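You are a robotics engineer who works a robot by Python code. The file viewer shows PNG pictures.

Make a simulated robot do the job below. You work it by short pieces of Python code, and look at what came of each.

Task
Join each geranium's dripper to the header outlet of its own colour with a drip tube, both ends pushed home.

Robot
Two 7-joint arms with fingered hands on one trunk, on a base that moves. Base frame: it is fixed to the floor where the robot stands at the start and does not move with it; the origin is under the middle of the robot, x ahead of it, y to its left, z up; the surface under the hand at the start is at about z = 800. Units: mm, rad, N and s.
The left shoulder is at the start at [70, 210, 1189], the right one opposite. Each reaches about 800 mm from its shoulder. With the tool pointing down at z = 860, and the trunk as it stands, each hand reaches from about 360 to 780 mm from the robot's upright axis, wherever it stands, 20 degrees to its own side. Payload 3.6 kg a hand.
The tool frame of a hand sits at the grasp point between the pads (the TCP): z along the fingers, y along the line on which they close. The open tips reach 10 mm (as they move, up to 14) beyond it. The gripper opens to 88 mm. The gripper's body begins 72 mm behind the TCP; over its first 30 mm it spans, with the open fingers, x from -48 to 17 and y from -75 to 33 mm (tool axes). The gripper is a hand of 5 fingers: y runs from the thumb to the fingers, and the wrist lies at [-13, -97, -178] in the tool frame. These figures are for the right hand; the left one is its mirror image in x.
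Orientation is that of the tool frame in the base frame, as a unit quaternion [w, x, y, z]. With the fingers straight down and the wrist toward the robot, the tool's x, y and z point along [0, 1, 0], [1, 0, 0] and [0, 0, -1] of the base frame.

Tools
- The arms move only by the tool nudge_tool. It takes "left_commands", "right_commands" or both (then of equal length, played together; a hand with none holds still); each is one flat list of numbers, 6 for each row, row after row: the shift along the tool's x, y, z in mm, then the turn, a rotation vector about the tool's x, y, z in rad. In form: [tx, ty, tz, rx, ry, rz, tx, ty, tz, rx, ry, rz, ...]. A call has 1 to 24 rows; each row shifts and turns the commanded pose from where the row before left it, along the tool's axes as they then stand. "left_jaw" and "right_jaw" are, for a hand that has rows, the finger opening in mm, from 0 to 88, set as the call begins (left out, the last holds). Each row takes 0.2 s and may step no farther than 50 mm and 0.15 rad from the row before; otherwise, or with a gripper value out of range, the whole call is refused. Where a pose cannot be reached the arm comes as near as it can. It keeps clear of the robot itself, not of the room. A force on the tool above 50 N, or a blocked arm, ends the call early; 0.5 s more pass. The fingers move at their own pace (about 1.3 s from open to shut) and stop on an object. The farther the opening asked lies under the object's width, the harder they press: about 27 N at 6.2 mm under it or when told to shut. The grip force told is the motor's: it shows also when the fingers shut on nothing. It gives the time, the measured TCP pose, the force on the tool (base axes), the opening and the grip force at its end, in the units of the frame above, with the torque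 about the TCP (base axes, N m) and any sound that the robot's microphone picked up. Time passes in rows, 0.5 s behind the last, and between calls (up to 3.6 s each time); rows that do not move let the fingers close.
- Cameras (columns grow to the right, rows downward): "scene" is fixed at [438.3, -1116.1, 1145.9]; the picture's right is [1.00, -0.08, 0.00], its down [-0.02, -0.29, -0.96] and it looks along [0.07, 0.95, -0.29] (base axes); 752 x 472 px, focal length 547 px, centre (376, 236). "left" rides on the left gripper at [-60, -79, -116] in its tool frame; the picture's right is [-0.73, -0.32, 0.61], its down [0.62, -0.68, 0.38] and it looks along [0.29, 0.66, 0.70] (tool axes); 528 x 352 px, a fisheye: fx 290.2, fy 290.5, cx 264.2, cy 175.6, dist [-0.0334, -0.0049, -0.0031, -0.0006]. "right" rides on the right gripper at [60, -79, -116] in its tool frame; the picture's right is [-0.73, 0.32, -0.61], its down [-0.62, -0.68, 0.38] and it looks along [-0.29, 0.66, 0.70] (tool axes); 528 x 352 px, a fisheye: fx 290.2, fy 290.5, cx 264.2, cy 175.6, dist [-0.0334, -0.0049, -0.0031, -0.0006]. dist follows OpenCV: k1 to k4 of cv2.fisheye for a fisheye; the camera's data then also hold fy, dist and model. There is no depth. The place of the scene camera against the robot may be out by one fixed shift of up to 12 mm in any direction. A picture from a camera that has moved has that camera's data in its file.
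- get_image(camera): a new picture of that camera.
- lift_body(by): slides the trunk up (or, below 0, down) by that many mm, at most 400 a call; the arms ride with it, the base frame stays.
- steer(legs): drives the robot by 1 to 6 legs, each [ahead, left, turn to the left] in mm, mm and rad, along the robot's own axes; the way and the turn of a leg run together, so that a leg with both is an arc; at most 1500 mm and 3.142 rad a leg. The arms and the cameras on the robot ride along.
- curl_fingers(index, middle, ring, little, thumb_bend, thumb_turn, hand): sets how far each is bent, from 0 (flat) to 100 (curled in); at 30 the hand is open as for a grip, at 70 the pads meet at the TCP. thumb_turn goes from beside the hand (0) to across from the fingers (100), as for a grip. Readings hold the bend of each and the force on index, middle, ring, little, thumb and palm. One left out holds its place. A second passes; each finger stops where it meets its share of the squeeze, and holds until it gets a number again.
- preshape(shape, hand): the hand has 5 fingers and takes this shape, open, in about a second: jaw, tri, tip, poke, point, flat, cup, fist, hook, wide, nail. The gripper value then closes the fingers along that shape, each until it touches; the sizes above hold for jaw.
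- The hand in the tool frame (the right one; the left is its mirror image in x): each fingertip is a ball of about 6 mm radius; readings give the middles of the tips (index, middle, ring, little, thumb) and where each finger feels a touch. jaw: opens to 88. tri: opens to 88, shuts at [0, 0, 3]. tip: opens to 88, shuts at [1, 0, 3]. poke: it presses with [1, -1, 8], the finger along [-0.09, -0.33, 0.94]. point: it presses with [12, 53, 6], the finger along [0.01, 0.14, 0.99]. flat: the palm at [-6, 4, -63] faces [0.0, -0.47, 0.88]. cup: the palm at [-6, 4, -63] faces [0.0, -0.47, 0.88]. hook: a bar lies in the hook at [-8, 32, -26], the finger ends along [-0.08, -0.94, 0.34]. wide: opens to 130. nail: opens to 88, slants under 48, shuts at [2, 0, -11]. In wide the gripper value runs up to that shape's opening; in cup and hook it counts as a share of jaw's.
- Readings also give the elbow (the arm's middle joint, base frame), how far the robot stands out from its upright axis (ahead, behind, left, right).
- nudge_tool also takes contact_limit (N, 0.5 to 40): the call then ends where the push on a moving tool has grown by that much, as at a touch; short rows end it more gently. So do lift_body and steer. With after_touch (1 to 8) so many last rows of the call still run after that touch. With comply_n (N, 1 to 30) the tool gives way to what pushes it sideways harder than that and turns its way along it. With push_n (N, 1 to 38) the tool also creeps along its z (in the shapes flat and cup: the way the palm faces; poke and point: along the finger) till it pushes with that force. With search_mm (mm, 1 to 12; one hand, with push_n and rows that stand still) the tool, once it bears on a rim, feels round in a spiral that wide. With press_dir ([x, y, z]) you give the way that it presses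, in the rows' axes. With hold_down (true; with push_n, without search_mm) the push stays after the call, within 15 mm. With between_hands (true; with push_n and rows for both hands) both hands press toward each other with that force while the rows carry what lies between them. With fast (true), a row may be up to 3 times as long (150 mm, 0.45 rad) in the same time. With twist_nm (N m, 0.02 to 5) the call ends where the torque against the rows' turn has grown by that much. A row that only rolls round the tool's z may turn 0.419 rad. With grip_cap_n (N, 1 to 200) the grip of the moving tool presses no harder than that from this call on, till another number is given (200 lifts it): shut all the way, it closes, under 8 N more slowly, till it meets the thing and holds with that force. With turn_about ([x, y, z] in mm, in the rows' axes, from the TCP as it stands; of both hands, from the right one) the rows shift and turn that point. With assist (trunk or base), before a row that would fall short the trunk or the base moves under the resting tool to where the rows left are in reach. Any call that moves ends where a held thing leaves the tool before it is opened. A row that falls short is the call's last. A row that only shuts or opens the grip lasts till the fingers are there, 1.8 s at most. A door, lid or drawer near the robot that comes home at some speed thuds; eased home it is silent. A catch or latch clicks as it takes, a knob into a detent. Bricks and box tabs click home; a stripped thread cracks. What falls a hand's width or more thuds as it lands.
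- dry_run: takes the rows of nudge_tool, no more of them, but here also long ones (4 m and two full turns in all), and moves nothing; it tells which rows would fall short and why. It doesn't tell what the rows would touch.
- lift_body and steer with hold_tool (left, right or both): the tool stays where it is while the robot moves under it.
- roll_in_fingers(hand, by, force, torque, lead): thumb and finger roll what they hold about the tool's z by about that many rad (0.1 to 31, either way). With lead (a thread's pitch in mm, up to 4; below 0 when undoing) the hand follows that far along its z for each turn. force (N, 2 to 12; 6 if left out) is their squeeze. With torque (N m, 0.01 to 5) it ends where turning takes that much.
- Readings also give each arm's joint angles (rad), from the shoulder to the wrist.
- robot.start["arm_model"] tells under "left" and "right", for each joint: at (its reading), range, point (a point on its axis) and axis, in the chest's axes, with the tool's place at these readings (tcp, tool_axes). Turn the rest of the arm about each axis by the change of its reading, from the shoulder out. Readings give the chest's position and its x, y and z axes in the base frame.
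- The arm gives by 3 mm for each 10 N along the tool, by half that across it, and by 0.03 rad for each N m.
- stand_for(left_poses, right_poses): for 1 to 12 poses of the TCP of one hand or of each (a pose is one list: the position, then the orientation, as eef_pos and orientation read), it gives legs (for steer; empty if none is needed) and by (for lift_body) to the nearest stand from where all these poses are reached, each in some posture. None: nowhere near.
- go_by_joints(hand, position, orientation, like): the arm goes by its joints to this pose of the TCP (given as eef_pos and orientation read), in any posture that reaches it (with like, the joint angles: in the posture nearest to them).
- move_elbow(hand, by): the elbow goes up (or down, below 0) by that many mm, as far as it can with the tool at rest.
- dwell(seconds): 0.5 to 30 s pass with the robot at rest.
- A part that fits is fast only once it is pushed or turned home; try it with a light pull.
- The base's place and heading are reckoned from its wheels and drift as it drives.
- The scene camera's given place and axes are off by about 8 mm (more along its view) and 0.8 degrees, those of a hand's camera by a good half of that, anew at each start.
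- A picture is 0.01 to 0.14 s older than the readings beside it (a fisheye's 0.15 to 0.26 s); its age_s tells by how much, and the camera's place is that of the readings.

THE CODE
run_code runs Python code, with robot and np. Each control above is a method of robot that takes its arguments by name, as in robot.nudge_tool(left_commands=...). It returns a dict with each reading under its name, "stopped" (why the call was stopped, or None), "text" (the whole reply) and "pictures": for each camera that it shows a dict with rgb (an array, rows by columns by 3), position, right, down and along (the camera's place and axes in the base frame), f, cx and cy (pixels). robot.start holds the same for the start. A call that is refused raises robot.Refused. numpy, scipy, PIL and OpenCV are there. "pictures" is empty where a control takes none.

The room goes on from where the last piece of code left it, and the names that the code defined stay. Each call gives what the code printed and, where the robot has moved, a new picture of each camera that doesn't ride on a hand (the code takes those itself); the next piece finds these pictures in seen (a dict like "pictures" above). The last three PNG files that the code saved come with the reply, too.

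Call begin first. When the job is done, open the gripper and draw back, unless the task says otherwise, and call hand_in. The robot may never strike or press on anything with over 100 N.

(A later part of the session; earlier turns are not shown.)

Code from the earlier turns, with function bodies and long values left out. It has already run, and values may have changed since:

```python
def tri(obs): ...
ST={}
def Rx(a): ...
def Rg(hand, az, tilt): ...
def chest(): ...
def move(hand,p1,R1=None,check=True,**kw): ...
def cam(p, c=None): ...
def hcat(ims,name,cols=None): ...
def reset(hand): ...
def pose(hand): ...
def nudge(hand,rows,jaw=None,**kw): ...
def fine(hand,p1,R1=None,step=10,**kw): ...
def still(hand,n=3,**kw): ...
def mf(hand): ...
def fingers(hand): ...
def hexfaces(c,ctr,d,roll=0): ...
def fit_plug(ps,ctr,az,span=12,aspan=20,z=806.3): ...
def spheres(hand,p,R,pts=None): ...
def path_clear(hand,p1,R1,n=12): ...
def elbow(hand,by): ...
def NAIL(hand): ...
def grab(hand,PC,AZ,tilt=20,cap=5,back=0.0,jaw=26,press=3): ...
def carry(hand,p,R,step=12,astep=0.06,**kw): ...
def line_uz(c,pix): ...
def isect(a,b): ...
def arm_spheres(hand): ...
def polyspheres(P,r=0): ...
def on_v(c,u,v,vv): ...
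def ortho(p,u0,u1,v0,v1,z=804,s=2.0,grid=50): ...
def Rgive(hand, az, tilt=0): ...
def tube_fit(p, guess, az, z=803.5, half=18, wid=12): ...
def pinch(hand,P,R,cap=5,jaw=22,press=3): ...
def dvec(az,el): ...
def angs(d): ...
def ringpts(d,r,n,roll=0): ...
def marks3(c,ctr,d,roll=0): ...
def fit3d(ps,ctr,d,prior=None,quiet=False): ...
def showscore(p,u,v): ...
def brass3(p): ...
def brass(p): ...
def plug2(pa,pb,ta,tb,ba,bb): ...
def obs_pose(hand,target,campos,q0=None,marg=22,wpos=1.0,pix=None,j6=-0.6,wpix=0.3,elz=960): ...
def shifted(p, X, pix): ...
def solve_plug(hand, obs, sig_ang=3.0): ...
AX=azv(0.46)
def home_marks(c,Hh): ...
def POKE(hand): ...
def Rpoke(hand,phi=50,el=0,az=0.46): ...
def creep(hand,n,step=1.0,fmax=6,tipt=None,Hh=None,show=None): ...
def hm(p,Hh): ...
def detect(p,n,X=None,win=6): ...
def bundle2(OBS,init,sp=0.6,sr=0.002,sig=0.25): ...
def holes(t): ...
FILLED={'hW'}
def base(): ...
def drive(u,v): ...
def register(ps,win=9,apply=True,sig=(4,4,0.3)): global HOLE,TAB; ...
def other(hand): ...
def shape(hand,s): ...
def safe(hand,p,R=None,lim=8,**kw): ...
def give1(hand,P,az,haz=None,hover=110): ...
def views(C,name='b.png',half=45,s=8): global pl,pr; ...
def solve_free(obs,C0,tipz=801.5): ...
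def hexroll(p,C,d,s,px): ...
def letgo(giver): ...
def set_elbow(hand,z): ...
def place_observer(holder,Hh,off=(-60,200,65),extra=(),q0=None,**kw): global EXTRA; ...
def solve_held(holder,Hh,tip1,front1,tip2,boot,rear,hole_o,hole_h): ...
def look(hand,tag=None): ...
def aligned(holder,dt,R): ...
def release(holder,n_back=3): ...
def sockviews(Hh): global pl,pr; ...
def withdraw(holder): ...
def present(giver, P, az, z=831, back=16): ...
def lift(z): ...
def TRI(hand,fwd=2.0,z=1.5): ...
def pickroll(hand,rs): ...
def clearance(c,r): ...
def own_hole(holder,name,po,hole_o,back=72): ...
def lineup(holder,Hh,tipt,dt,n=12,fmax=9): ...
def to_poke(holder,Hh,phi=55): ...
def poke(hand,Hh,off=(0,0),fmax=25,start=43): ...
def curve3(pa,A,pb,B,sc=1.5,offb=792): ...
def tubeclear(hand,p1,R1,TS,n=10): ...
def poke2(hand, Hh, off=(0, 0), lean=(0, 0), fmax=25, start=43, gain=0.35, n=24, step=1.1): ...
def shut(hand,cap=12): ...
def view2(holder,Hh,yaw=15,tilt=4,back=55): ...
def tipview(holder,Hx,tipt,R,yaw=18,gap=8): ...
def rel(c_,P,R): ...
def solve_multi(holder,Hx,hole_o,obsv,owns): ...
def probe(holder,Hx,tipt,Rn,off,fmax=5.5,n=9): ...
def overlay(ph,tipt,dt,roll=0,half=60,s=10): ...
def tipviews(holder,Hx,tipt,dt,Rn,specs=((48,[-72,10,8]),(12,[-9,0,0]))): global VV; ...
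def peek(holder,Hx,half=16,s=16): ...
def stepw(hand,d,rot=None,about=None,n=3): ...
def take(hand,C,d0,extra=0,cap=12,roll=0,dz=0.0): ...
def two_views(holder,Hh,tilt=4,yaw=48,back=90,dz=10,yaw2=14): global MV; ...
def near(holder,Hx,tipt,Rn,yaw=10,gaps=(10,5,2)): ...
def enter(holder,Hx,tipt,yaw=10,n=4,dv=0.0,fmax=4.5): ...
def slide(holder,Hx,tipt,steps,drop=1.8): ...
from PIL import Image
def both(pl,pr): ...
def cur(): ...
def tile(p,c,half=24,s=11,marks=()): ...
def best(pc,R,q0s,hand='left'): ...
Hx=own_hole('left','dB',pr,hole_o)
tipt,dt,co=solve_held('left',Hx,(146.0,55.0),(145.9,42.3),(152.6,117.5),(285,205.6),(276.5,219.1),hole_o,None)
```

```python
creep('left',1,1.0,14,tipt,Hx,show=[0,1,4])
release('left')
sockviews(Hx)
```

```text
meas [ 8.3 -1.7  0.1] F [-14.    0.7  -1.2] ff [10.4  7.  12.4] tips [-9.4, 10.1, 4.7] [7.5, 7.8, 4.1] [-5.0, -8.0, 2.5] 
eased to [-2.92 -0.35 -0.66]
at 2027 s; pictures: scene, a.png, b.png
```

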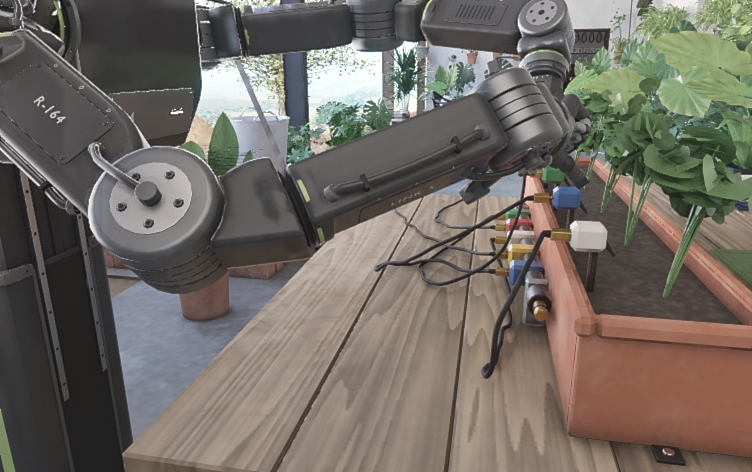

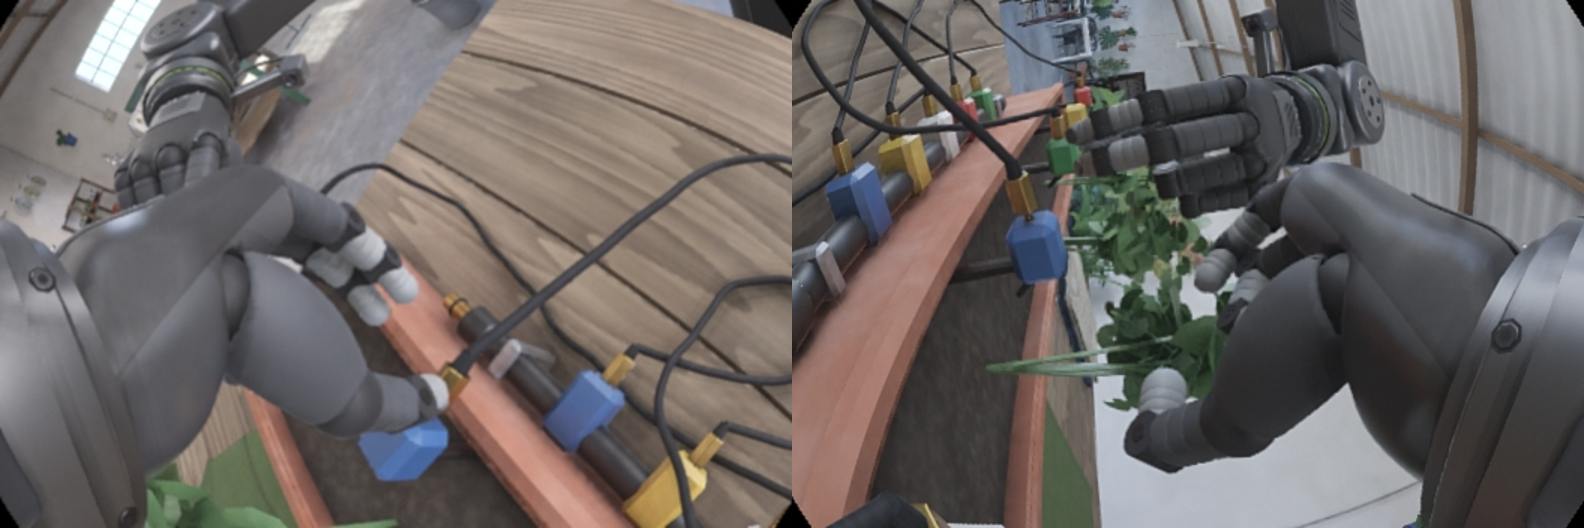

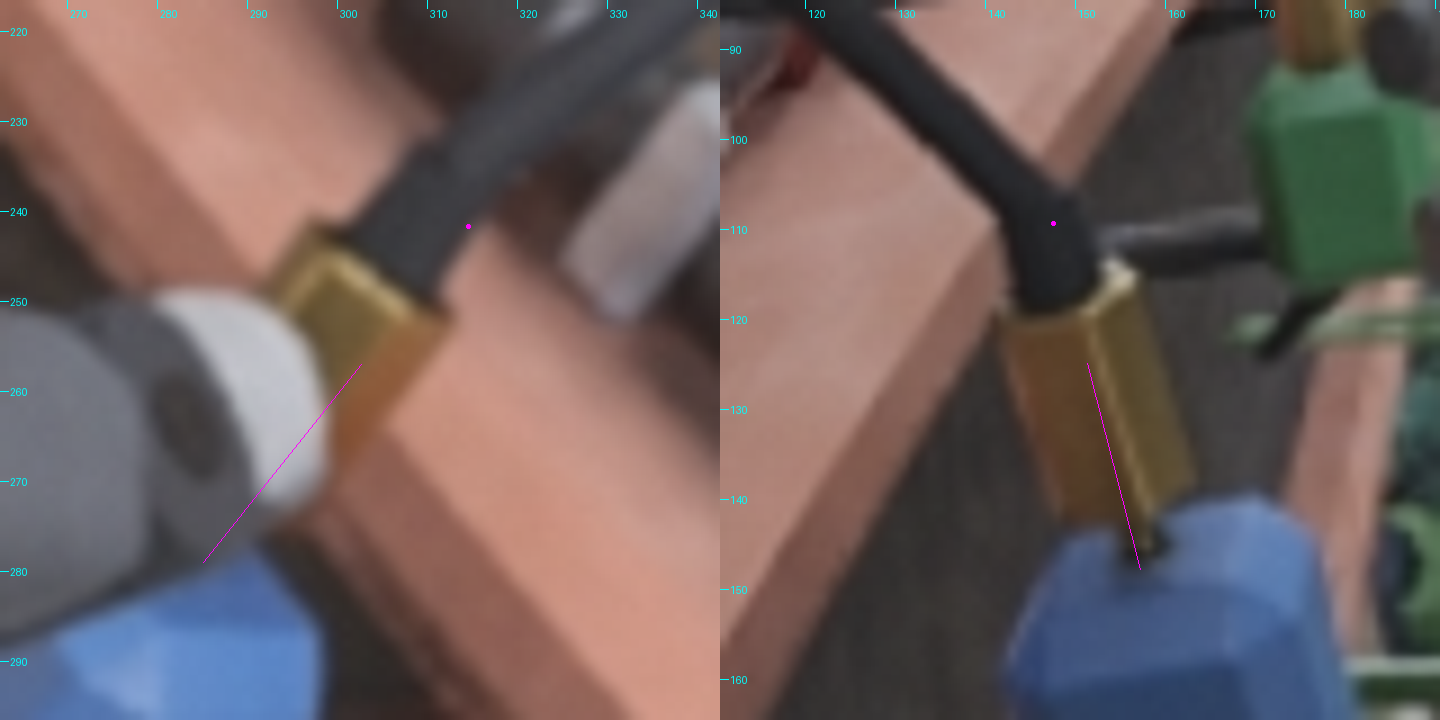

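```python
to_poke('left',Hx)
```

```text
left t 2032.0 p [ 731.7 -187.8  994. ] F [ 0.  -0.5  0.2] open 0.2 grip 0.1 q [ 1.87  0.77 -2.13  1.92  1.29 -0.4  -1.4 ] stop None
   err 0.8 mm 0.3 deg
left t 2033.6 p [ 747.6 -192.8  973.6] F [-0.6 -0.4 -0.1] open 0.2 grip 0.1 q [ 1.82  0.72 -2.13  1.83  1.3  -0.36 -1.43] stop None
at 2034 s; pictures: scene, a.png, b.png
```

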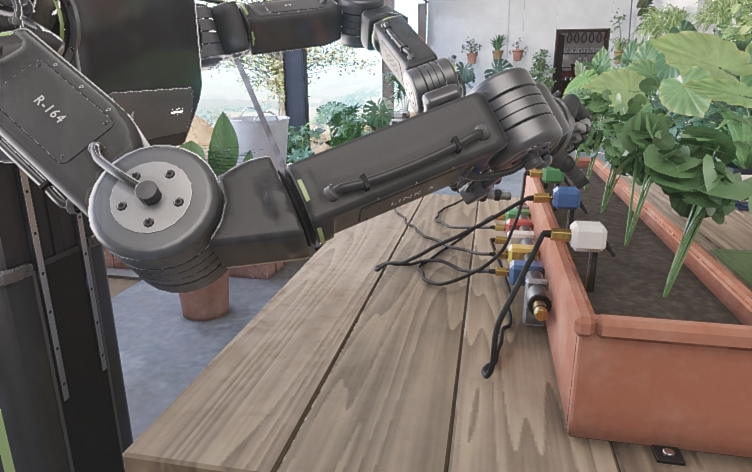

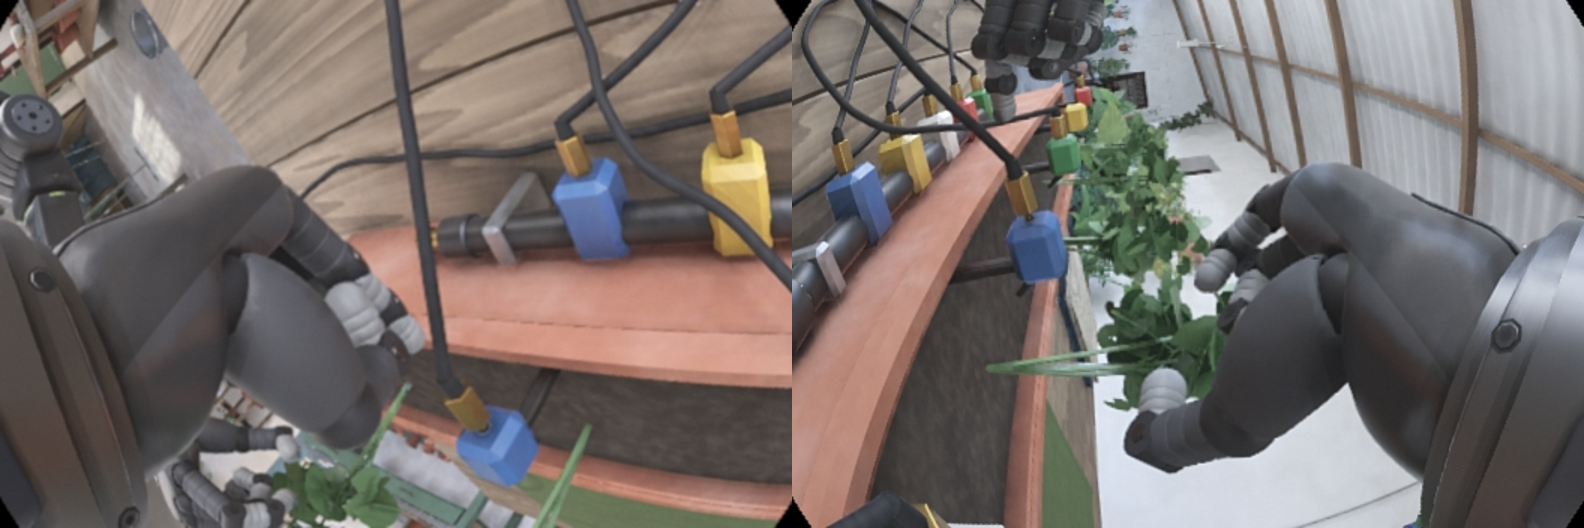

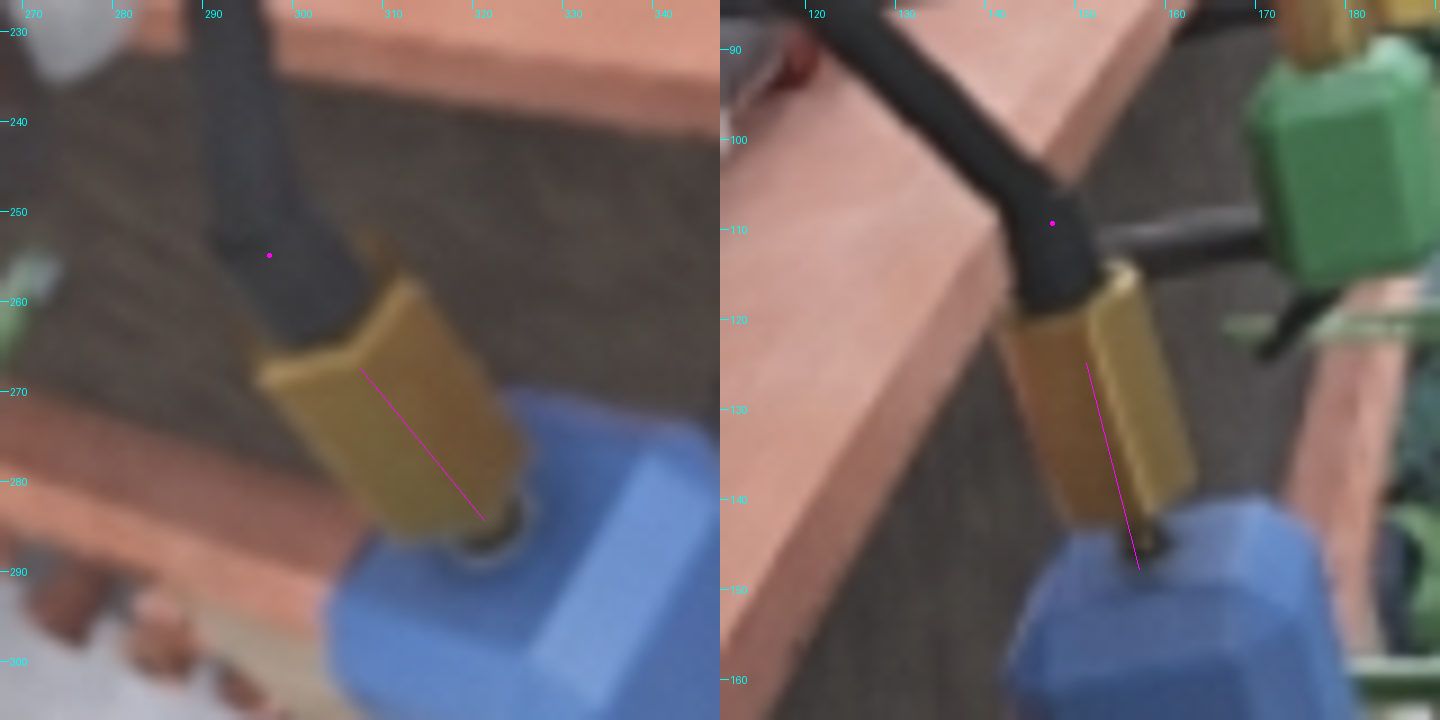

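```python
pl,pr=cur()
cl,cr=cam(pl),cam(pr)
B=tri([(cl,296.5,252.3),(cr,146.3,107.8)]); H2=tri([(cl,321.5,284.8),(cr,157.7,145.8)])
print(B,H2,Hx)
```

```text
(array([ 775.067, -193.517,  969.853]), array([0.096, 0.096])) (array([ 808.483, -191.776,  971.107]), array([0.069, 0.069])) [ 809.568 -192.969  970.463]
at 2034 s; pictures: none, as the robot has not moved
```

```python
poke2('left',Hx,(-0.3,-0.4),lean=(0.03,0.03),start=43,fmax=24,step=1.2,gain=0.25); sockviews(Hx)
```

```text
touch at [-35.2  -3.   -1. ] True
ball [-40.5   2.1   4.4] F [-3.4 -0.3 -0.4] side [0. 0.] 
ball [-39.4  -0.3   0.9] F [-4.   0.3 -0.1] side [-0.1 -0.1] 
ball [-38.1  -0.1   0.9] F [-5.6  0.4 -0.3] side [ 0.  -0.1] 
ball [-37.8   0.    0.6] F [-8.6  0.5 -0.3] side [ 0.2 -0.1] 
ball [-39.7  -2.4  -1.9] F [-11.   -0.3  -0.4] side [ 0.4 -0.1] 
ball [-37.6   1.1   1.8] F [-13.   -0.8  -0.8] side [ 0.4 -0.1] 
ball [-38.5   2.8   3.2] F [-13.4  -1.4  -0.3] side [ 0.3 -0.3] 
ball [-37.1   3.1   3.8] F [-17.   -1.4  -0.6] side [ 0.  -0.2] 
ball [-35.1   4.1   2.9] F [-16.   -2.   -1.2] side [-0.2 -0.2] 
ball [-33.4   3.1   2.5] F [-15.3  -1.7  -0.7] side [-0.6 -0.4] 
ball [-33.6   1.9   1.8] F [-15.6  -1.4  -1.1] side [-0.9 -0.5] 
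ball [-33.5   1.6   1.7] F [-17.9  -1.2  -0.8] side [-1.1 -0.6] 
ball [-32.    0.7   0.6] F [-18.4  -2.3  -2.4] side [-1.3 -0.7] 
ball [-32.    0.3   1.1] F [-18.9  -2.2  -4.9] side [-1.7 -1.2] 
ball [-30.    1.8   2.2] F [-21.2  -1.8  -1.9] side [-2.1 -2. ] 
ball [-29.8   1.6   2.1] F [-25.5  -0.9  -2.4] side [-2.4 -2.3]
at 2056 s; pictures: scene, a.png, b.png
```

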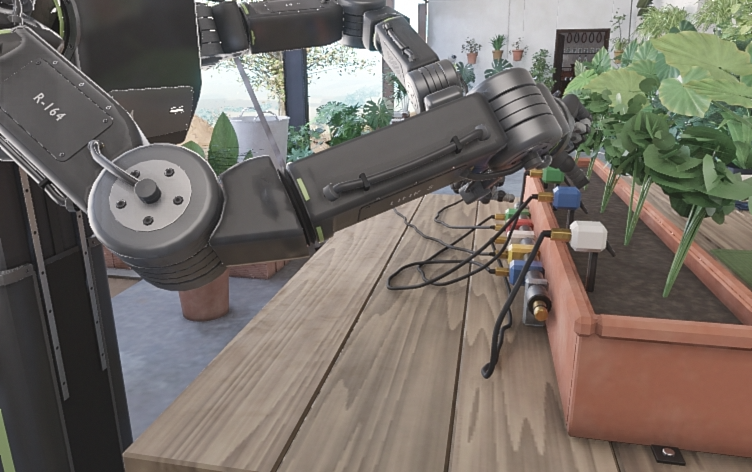

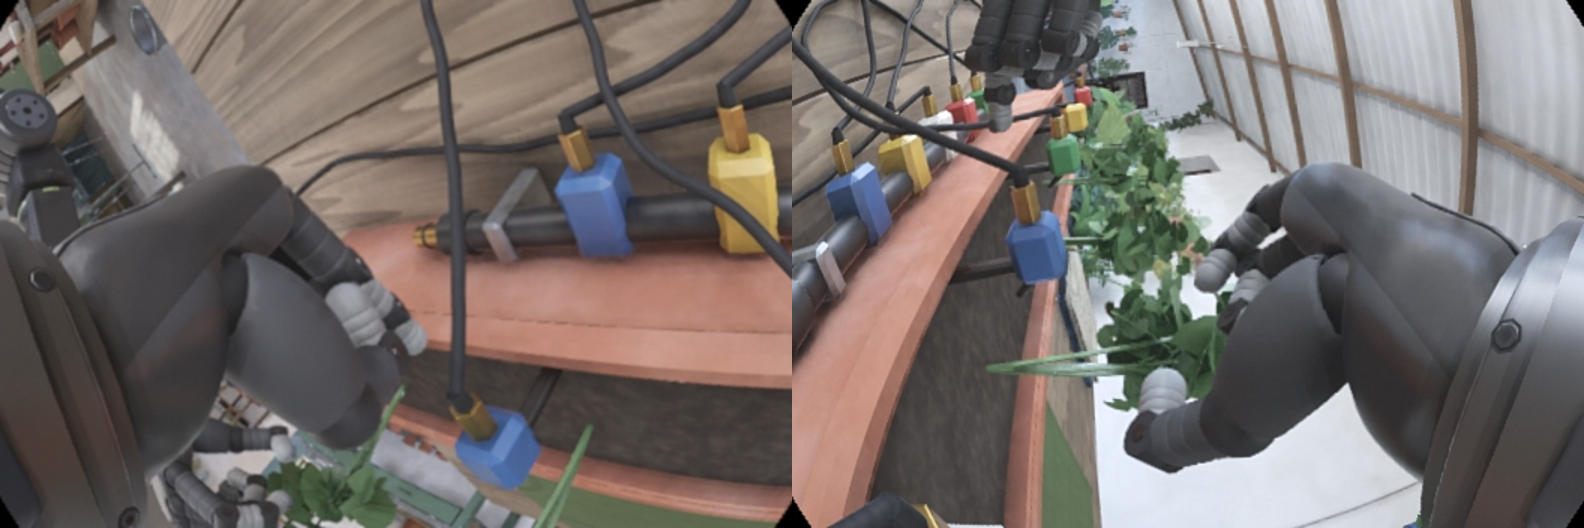

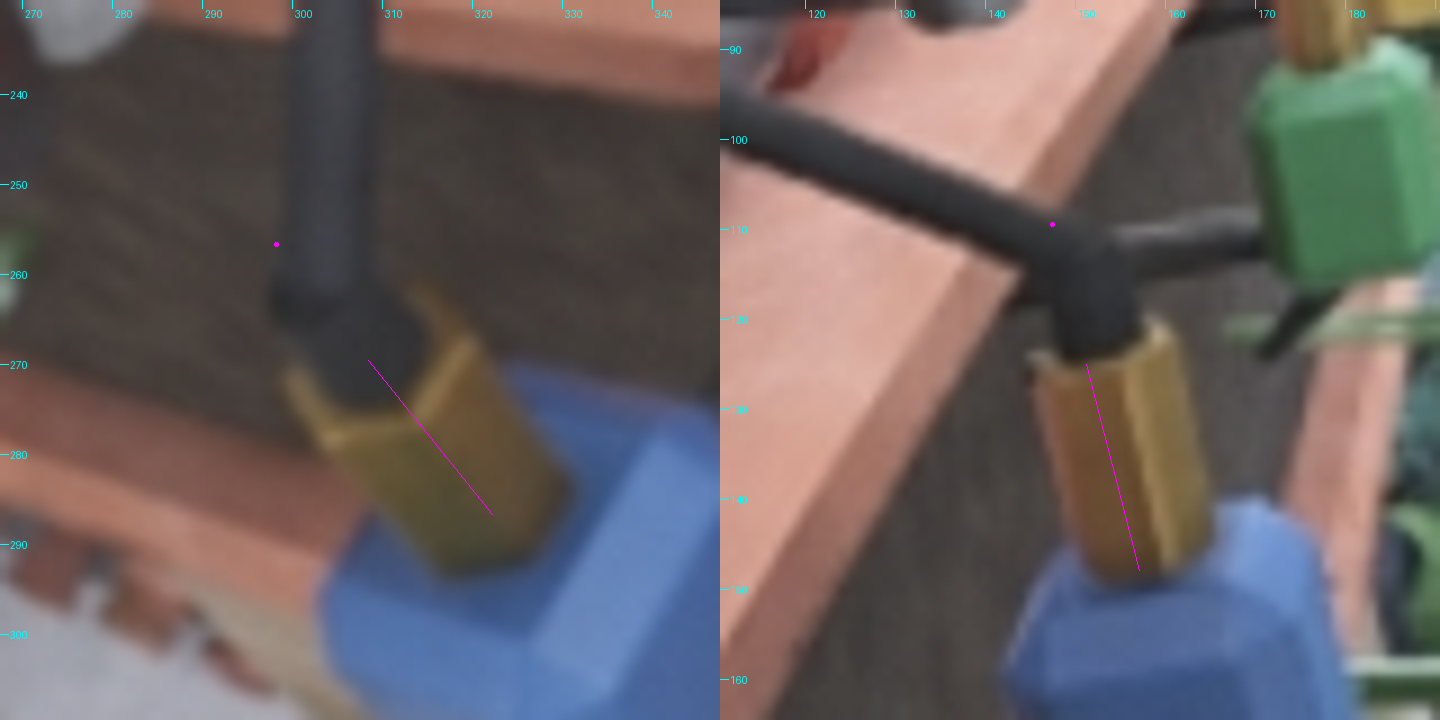

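```python
FILLED.add('dB')
withdraw('left')
print(chest(),base())
drive(0,-285)
print(pose('left')[0],pose('right')[0])
```

```text
left t 2066.9 p [637.2 -22.5 999.2] F [-0.4 -0.3 -0.1] open 0.2 grip 0.1 q [ 1.92  1.31 -2.01  2.1   1.4  -0.82  0.33] stop None
right t 2066.9 p [ 635.6 -542.2  999.3] F [-0.2  0.4  0.6] open 36.6 grip 0.0 q [ 0.7   1.18 -0.6   2.1   1.24 -1.2   0.22] stop None
[ 157.874 -282.756 1192.4  ] (array([ 154.769, -282.085]), 0.0020000000000000018)
base [  -0.1 -280.8] -0.006 None
[480.19  -26.586 999.3  ] [ 478.37 -545.66  999.4 ]
at 2071 s; pictures: scene
```

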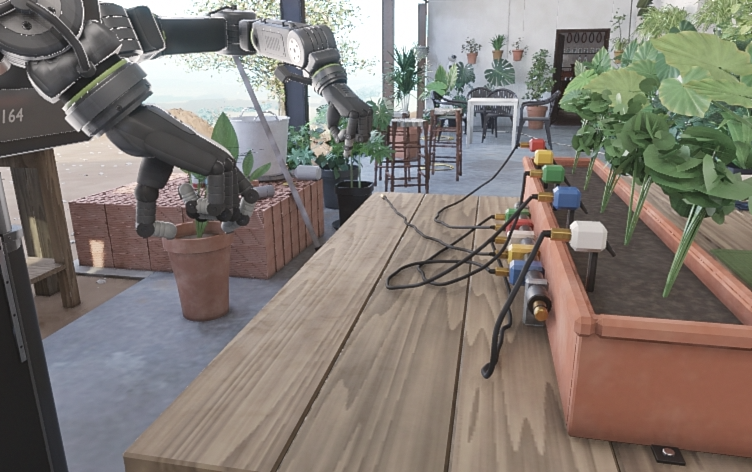

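```python
drive(-10,400)
b0,b1=-10,400
lift(1180)
shape('right','nail'); shape('left','tri')
move('right',[500,290,930],Rg('right',-70,0))
move('left',[490,600,930],Rg('left',70,0))
pl,pr=cur()
o1=ortho(pl,380,640,180,600,s=2.2); o2=ortho(pr,380,640,180,600,s=2.2)
both(pl,pr)
im=Image.new('RGB',(o1.size[0],o1.size[1]*2)); im.paste(o1,(0,0)); im.paste(o2,(0,o1.size[1])); im.save('b.png')
```

```text
base [-16.6 404.9] -0.003 None
chest [ -14.  405. 1181.] None
right t 2090.0 p [499.4 290.5 928.3] F [ 0.6 -0.7 -0.4] open 36.6 grip 0.1 q [ 1.04  0.8  -1.18  2.03  0.78 -1.27  0.82] stop None
   err 1.9 mm 0.1 deg
left t 2091.3 p [489.7 599.9 931.6] F [-0.8  0.5  0. ] open 87.9 grip 0.1 q [ 1.74  1.04 -2.    2.07  0.97 -0.82  0.95] stop None
   err 1.6 mm 0.3 deg
at 2091 s; pictures: scene, a.png, b.png
```

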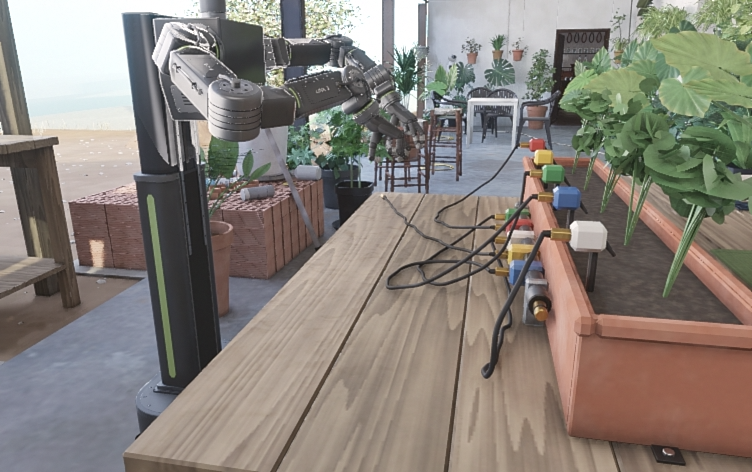

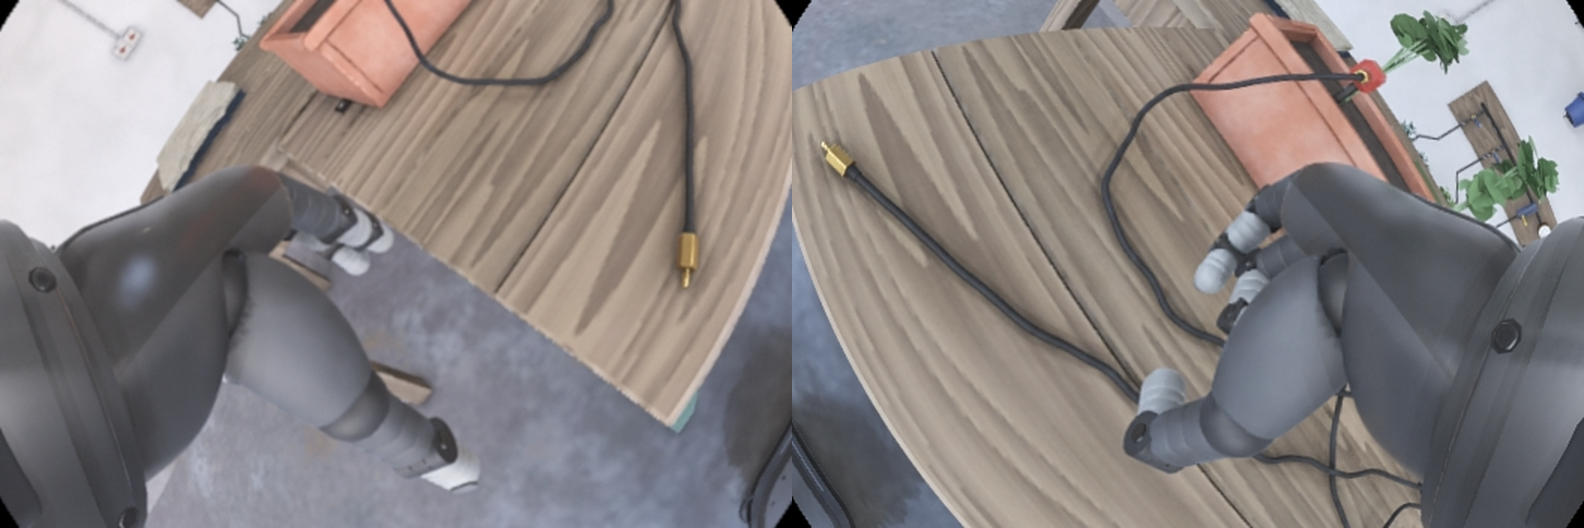

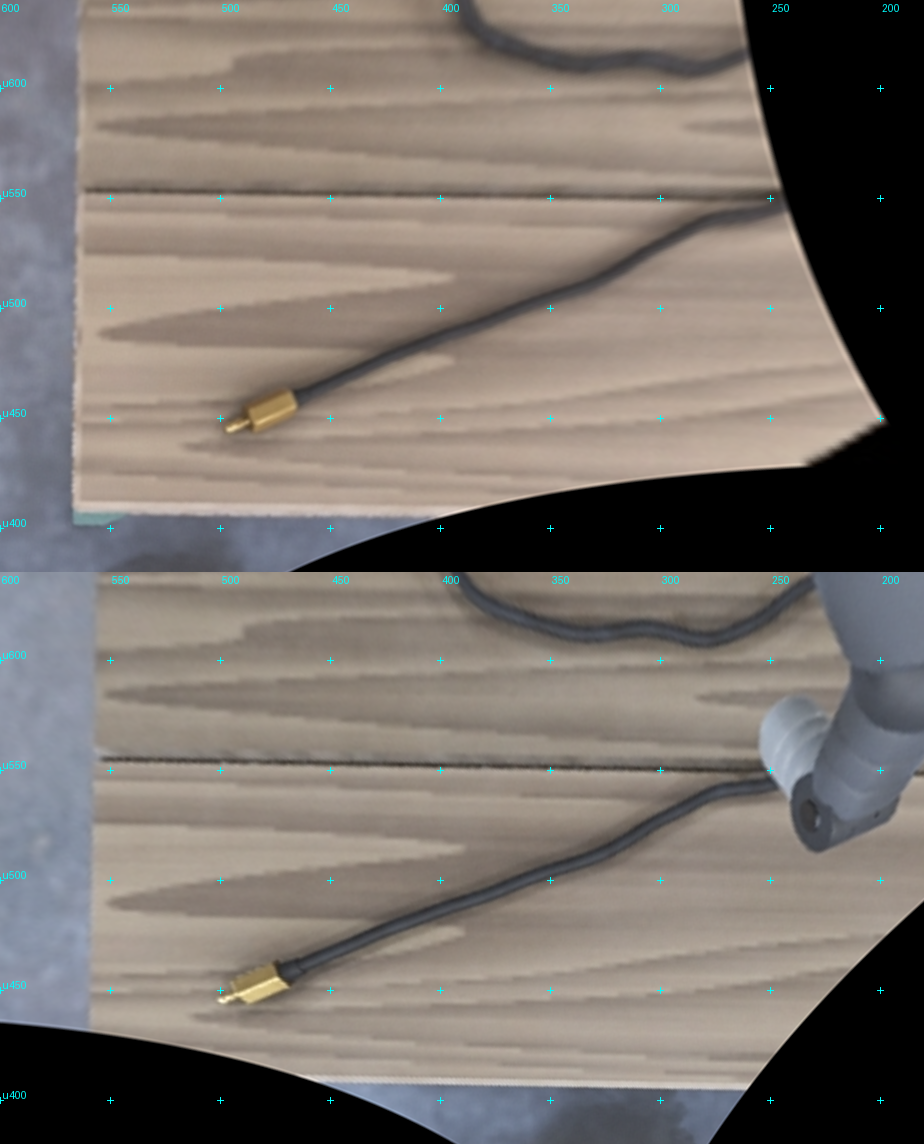

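```python
print(ST['right_elbow'])
set_elbow('right',1220)
move('left',[490,660,950],Rg('left',70,0))
give1('right',[497,373],110)
```

```text
[251.6, -78.5, 1071.3]
elbow [ 291.    1. 1219.] [ 1.8   0.76 -2.1   2.03  0.89 -0.85  1.25] None
left t 2094.1 p [490.7 661.  949.2] F [-0.4  0.3  0.3] open 87.9 grip 0.2 q [ 1.81  1.2  -2.02  2.05  1.13 -0.78  0.69] stop None
   err 1.5 mm 0.1 deg
tube [493.4 382.3 803.5] az 109.4 rms 0.15
touch [ 0.1  0.1 -1.4] True
shut [ 0.   0.4 -1.3] None [0.11 0.88 3.11]
  tips [3.4, 4.6, -10.0] [2.4, -8.8, -10.0] ff [2.2, 0.0, 0.1, 0.0, 0.3, 0.0] open 0.7 grip 4.9
   [[6.4, 3.2, -3.9], None, None, None, None]
right t 2108.2 p [498.6 371.  819.8] F [-0.1 -0.9  0. ] open 0.2 grip 5.2 q [ 1.47  0.47 -2.05  1.79  0.6  -0.88  1.48] stop None
at 2108 s; pictures: scene
```

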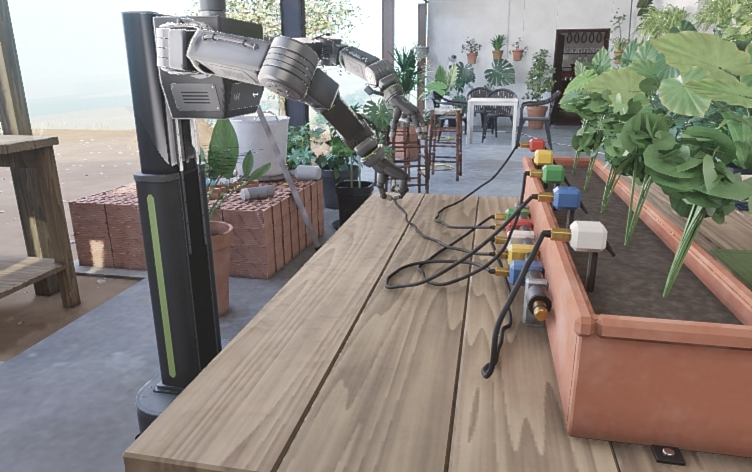

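```python
C=present('right',[502,368],109,z=843,back=20)
print(C,pose('right')[0])
```

```text
tips [3.4, 4.6, -10.0] [1.7, -8.3, -10.0] ff [0.1, 0.0, 0.0, 0.0, 0.0, 0.0] open 0.2 grip 5.0
left t 2114.4 p [454.7 505.8 867.2] F [0.4 0.4 0.5] open 27.5 grip 0.1 q [ 1.14  0.94 -1.75  2.2   0.16 -1.    2.27] stop None
   err 0.7 mm 0.2 deg
[465.536 473.898 815.   ] [501.172 367.979 843.144]
at 2117 s; pictures: scene, a.png, b.png
```

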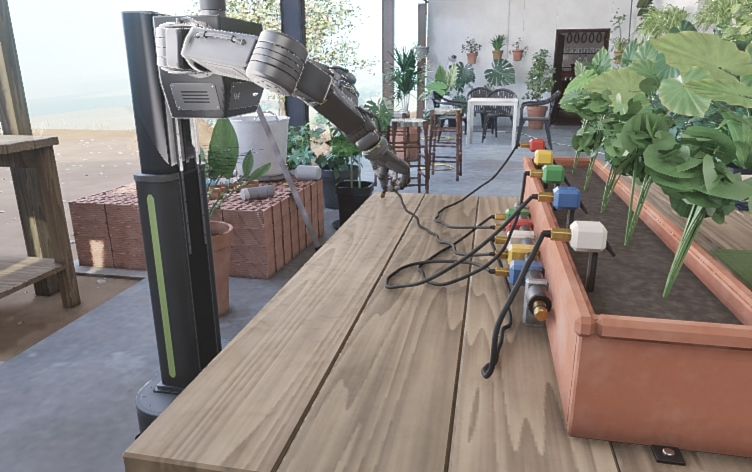

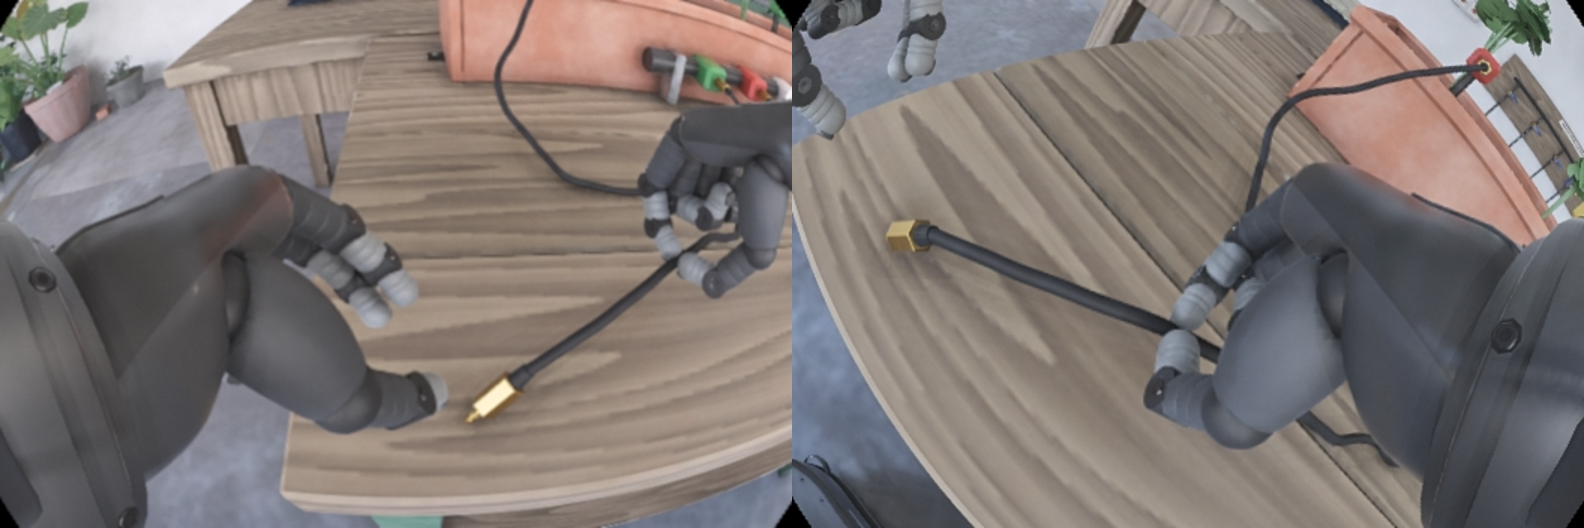

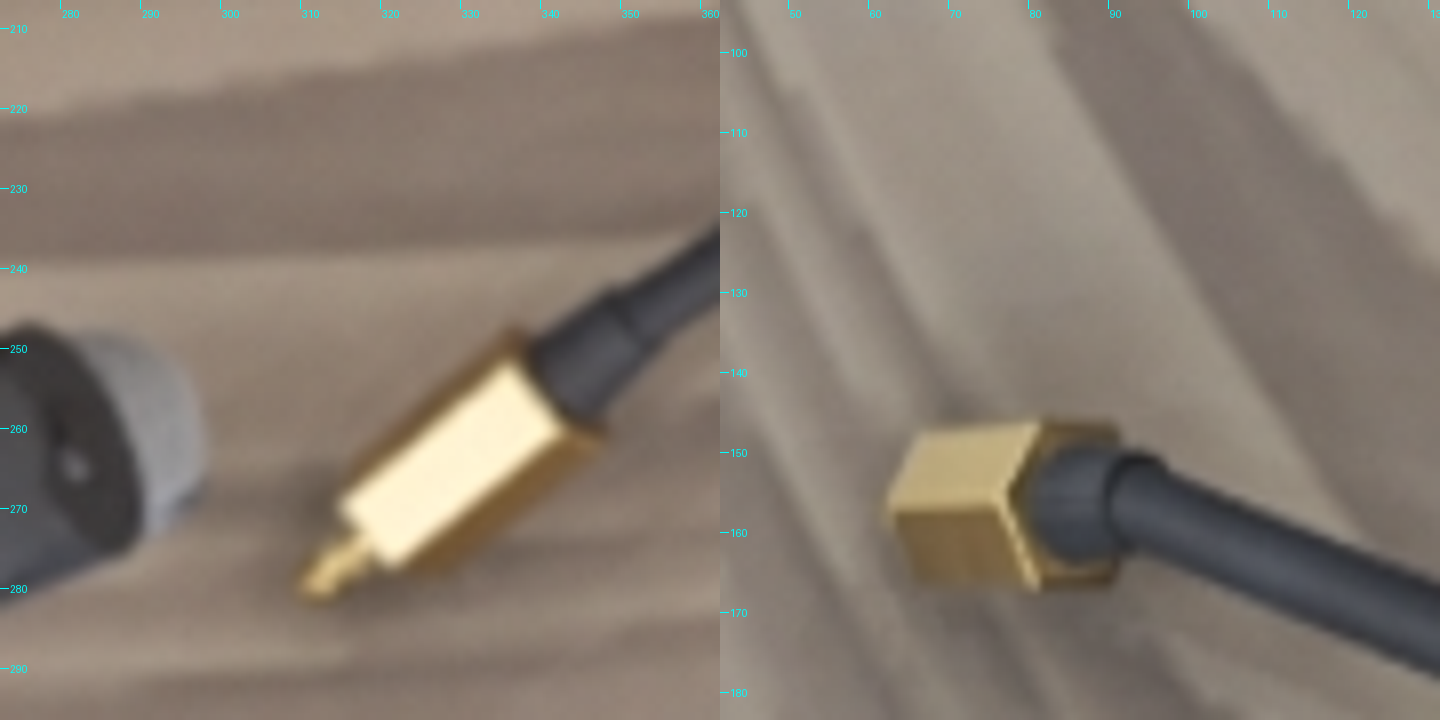

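```python
pl,pr=cur()
C,d0=solve_free([(pl,21,(311.3,280.2)),(pl,-18.5,(351,246.3)),(pl,-10,(342.3,254.5)),(pr,-18.5,(93.7,156.2)),(pr,-10,(85.5,156.7))],C)
rs=[hexroll(pl,C,d0,-10,(336.5,251.3)),hexroll(pl,C,d0,-10,(342.8,260)),hexroll(pr,C,d0,-10,(76.7,156.7)),hexroll(pr,C,d0,-10,(81.3,146.3)),hexroll(pr,C,d0,-10,(81,167))]
print(rs); rho=pickroll('left',rs); print(rho)
```

```text
C [454.7 465.1 815.9] az/el [110.8 -45. ] res [-0.2  0.3  0.8  1.4  0.3  0.9  0.4 -0.8  1.1 -1.  -0.3]
[(np.float64(54.0), np.float64(0.8)), (np.float64(46.0), np.float64(1.1)), (np.float64(38.0), np.float64(0.4)), (np.float64(34.0), np.float64(0.5)), (np.float64(0.0), np.float64(3.4))]
corner at -14, roll 16
12.0
at 2117 s; pictures: none, as the robot has not moved
```

```python
take('left',C+1.2*d0,d0,extra=4,roll=rho,dz=0)
views(C)
```

```text
left t 2121.3 p [455.  465.7 817.1] F [-0.   0.1  1.3] open 27.5 grip 0.1 q [ 1.07  0.83 -1.76  1.99  0.19 -0.7   2.29] stop None
  tips [-8.6, 8.7, 2.8] [0.0, -9.1, 2.1] ff [6.7, 5.0, 0.1, 0.0, 11.6, 0.1] open 8.2 grip 12.3
[7.9, 10.3, 3.3] [[-7.9, 6.4, 2.6], [8.2, 6.8, 2.8], None, None, [-0.3, -6.0, 1.8]]
  tips [-8.6, 8.7, 2.8] [-0.3, -9.5, 2.0] ff [6.6, 4.9, 0.1, 0.1, 11.6, 0.1] open 8.2 grip 12.5
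[[-7.6, 6.3, 2.3], [8.2, 7.1, 3.3], None, None, [0.1, -6.3, 1.3]]
at 2126 s; pictures: scene, a.png, b.png
```

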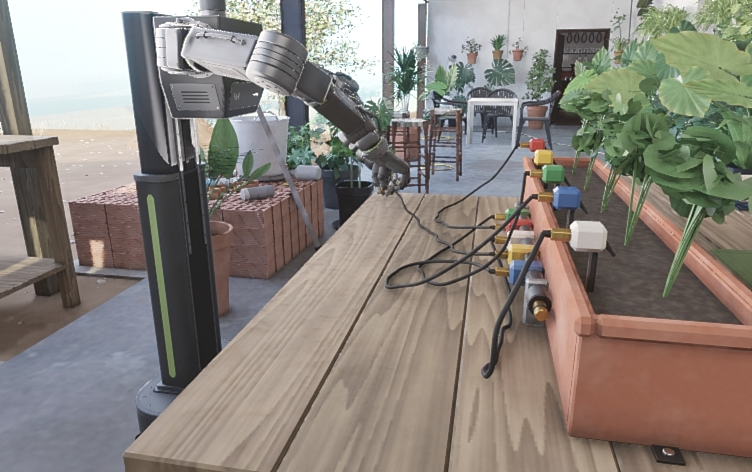

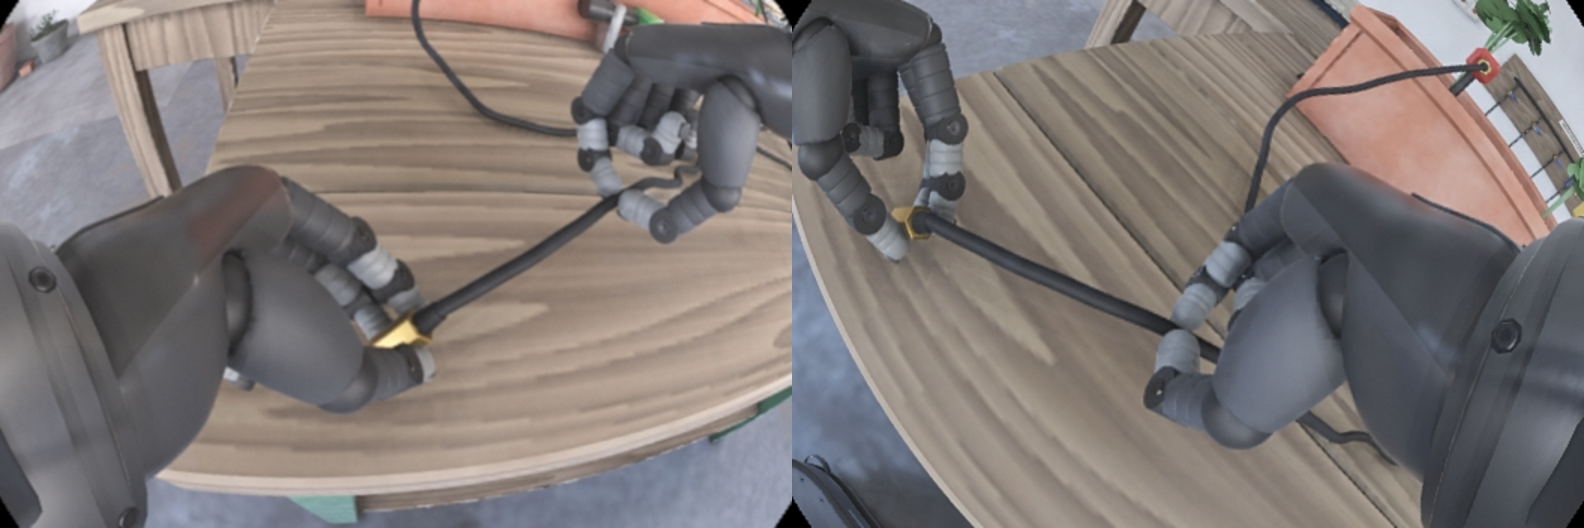

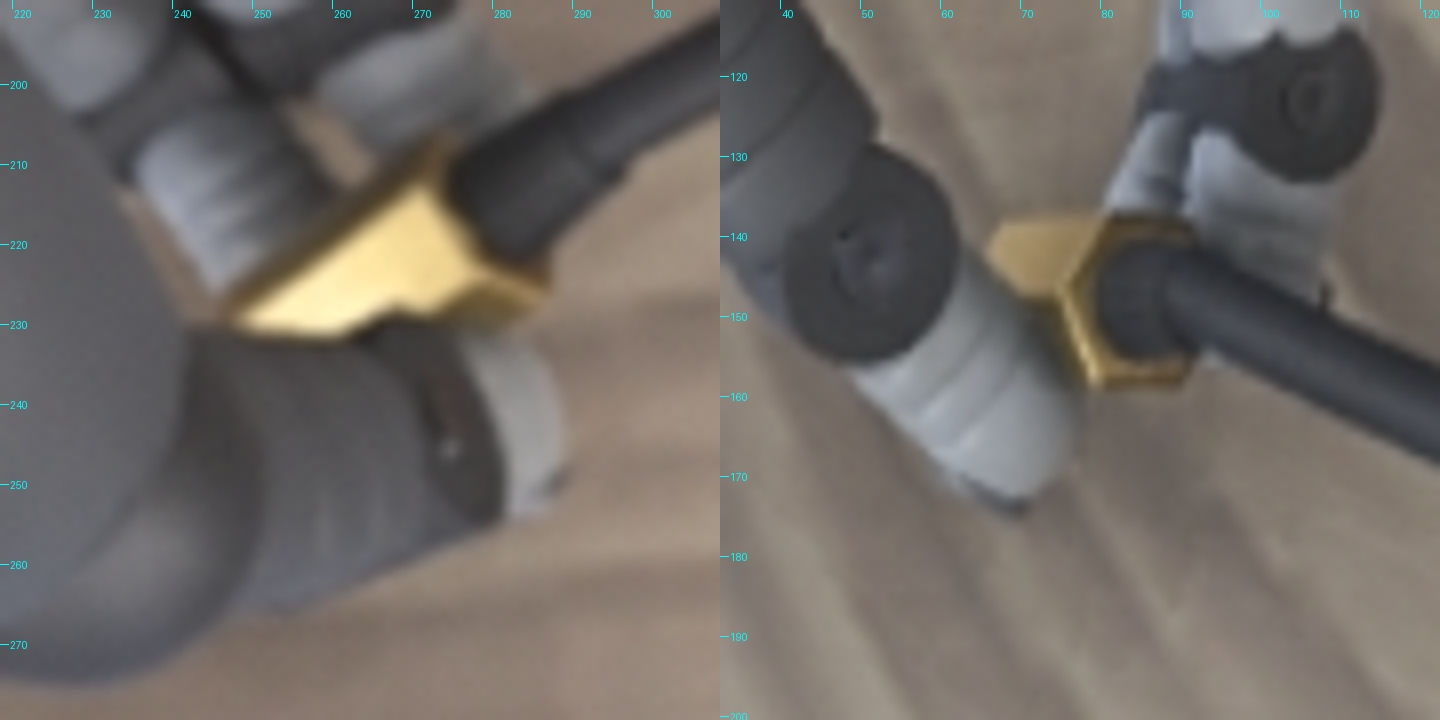

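```python
letgo('right')
move('right',[b0+490,b1-230,980],Rg('right',-45,10)); set_elbow('right',1070)
carry('left',[470,450,865],Rg('left',95,-15))
carry('left',[495,425,915],Rg('left',30,4))
set_elbow('left',1060)
pl,pr=cur(); both(pl,pr)
fingers('left')
```

```text
right t 2131.0 p [481.  169.9 980. ] F [ 0.6 -0.7  0.8] open 36.2 grip 0.0 q [ 1.98  1.19 -2.13  2.09  1.34 -0.72  0.17] stop None
   err 1.0 mm 0.4 deg
elbow [ 185.  -62. 1069.] [ 0.69  1.04 -0.58  2.09  1.15 -1.27 -0.05] None
left t 2135.3 p [469.5 449.3 865.2] F [-0.2  0.3  0.2] open 6.7 grip 11.9 q [ 1.4   0.61 -1.88  2.03  0.52 -1.14  1.93] stop None
   err 0.9 mm 0.3 deg
  tips [-6.5, 9.5, 3.0] [0.2, -10.4, 3.6] ff [7.3, 4.0, 0.0, 0.0, 11.2, 0.0] open 6.7 grip 11.9
left t 2140.4 p [494.6 425.9 914.9] F [-0.  -0.3 -0.1] open 6.7 grip 12.1 q [ 1.84  0.48 -2.21  1.82  1.28 -0.42  0.49] stop None
   err 1.0 mm 0.5 deg
  tips [-6.6, 9.7, 2.7] [0.2, -9.3, 3.2] ff [6.0, 4.9, 0.0, 0.1, 10.9, 0.0] open 6.7 grip 12.1
elbow [ 296.  762. 1058.] [ 1.07  0.58 -1.22  1.82  1.05 -1.08  0.09] None
  tips [-6.6, 9.7, 2.7] [0.2, -9.3, 3.2] ff [5.9, 4.5, 0.0, 0.0, 10.6, 0.0] open 6.7 grip 12.0
at 2142 s; pictures: scene, a.png
```

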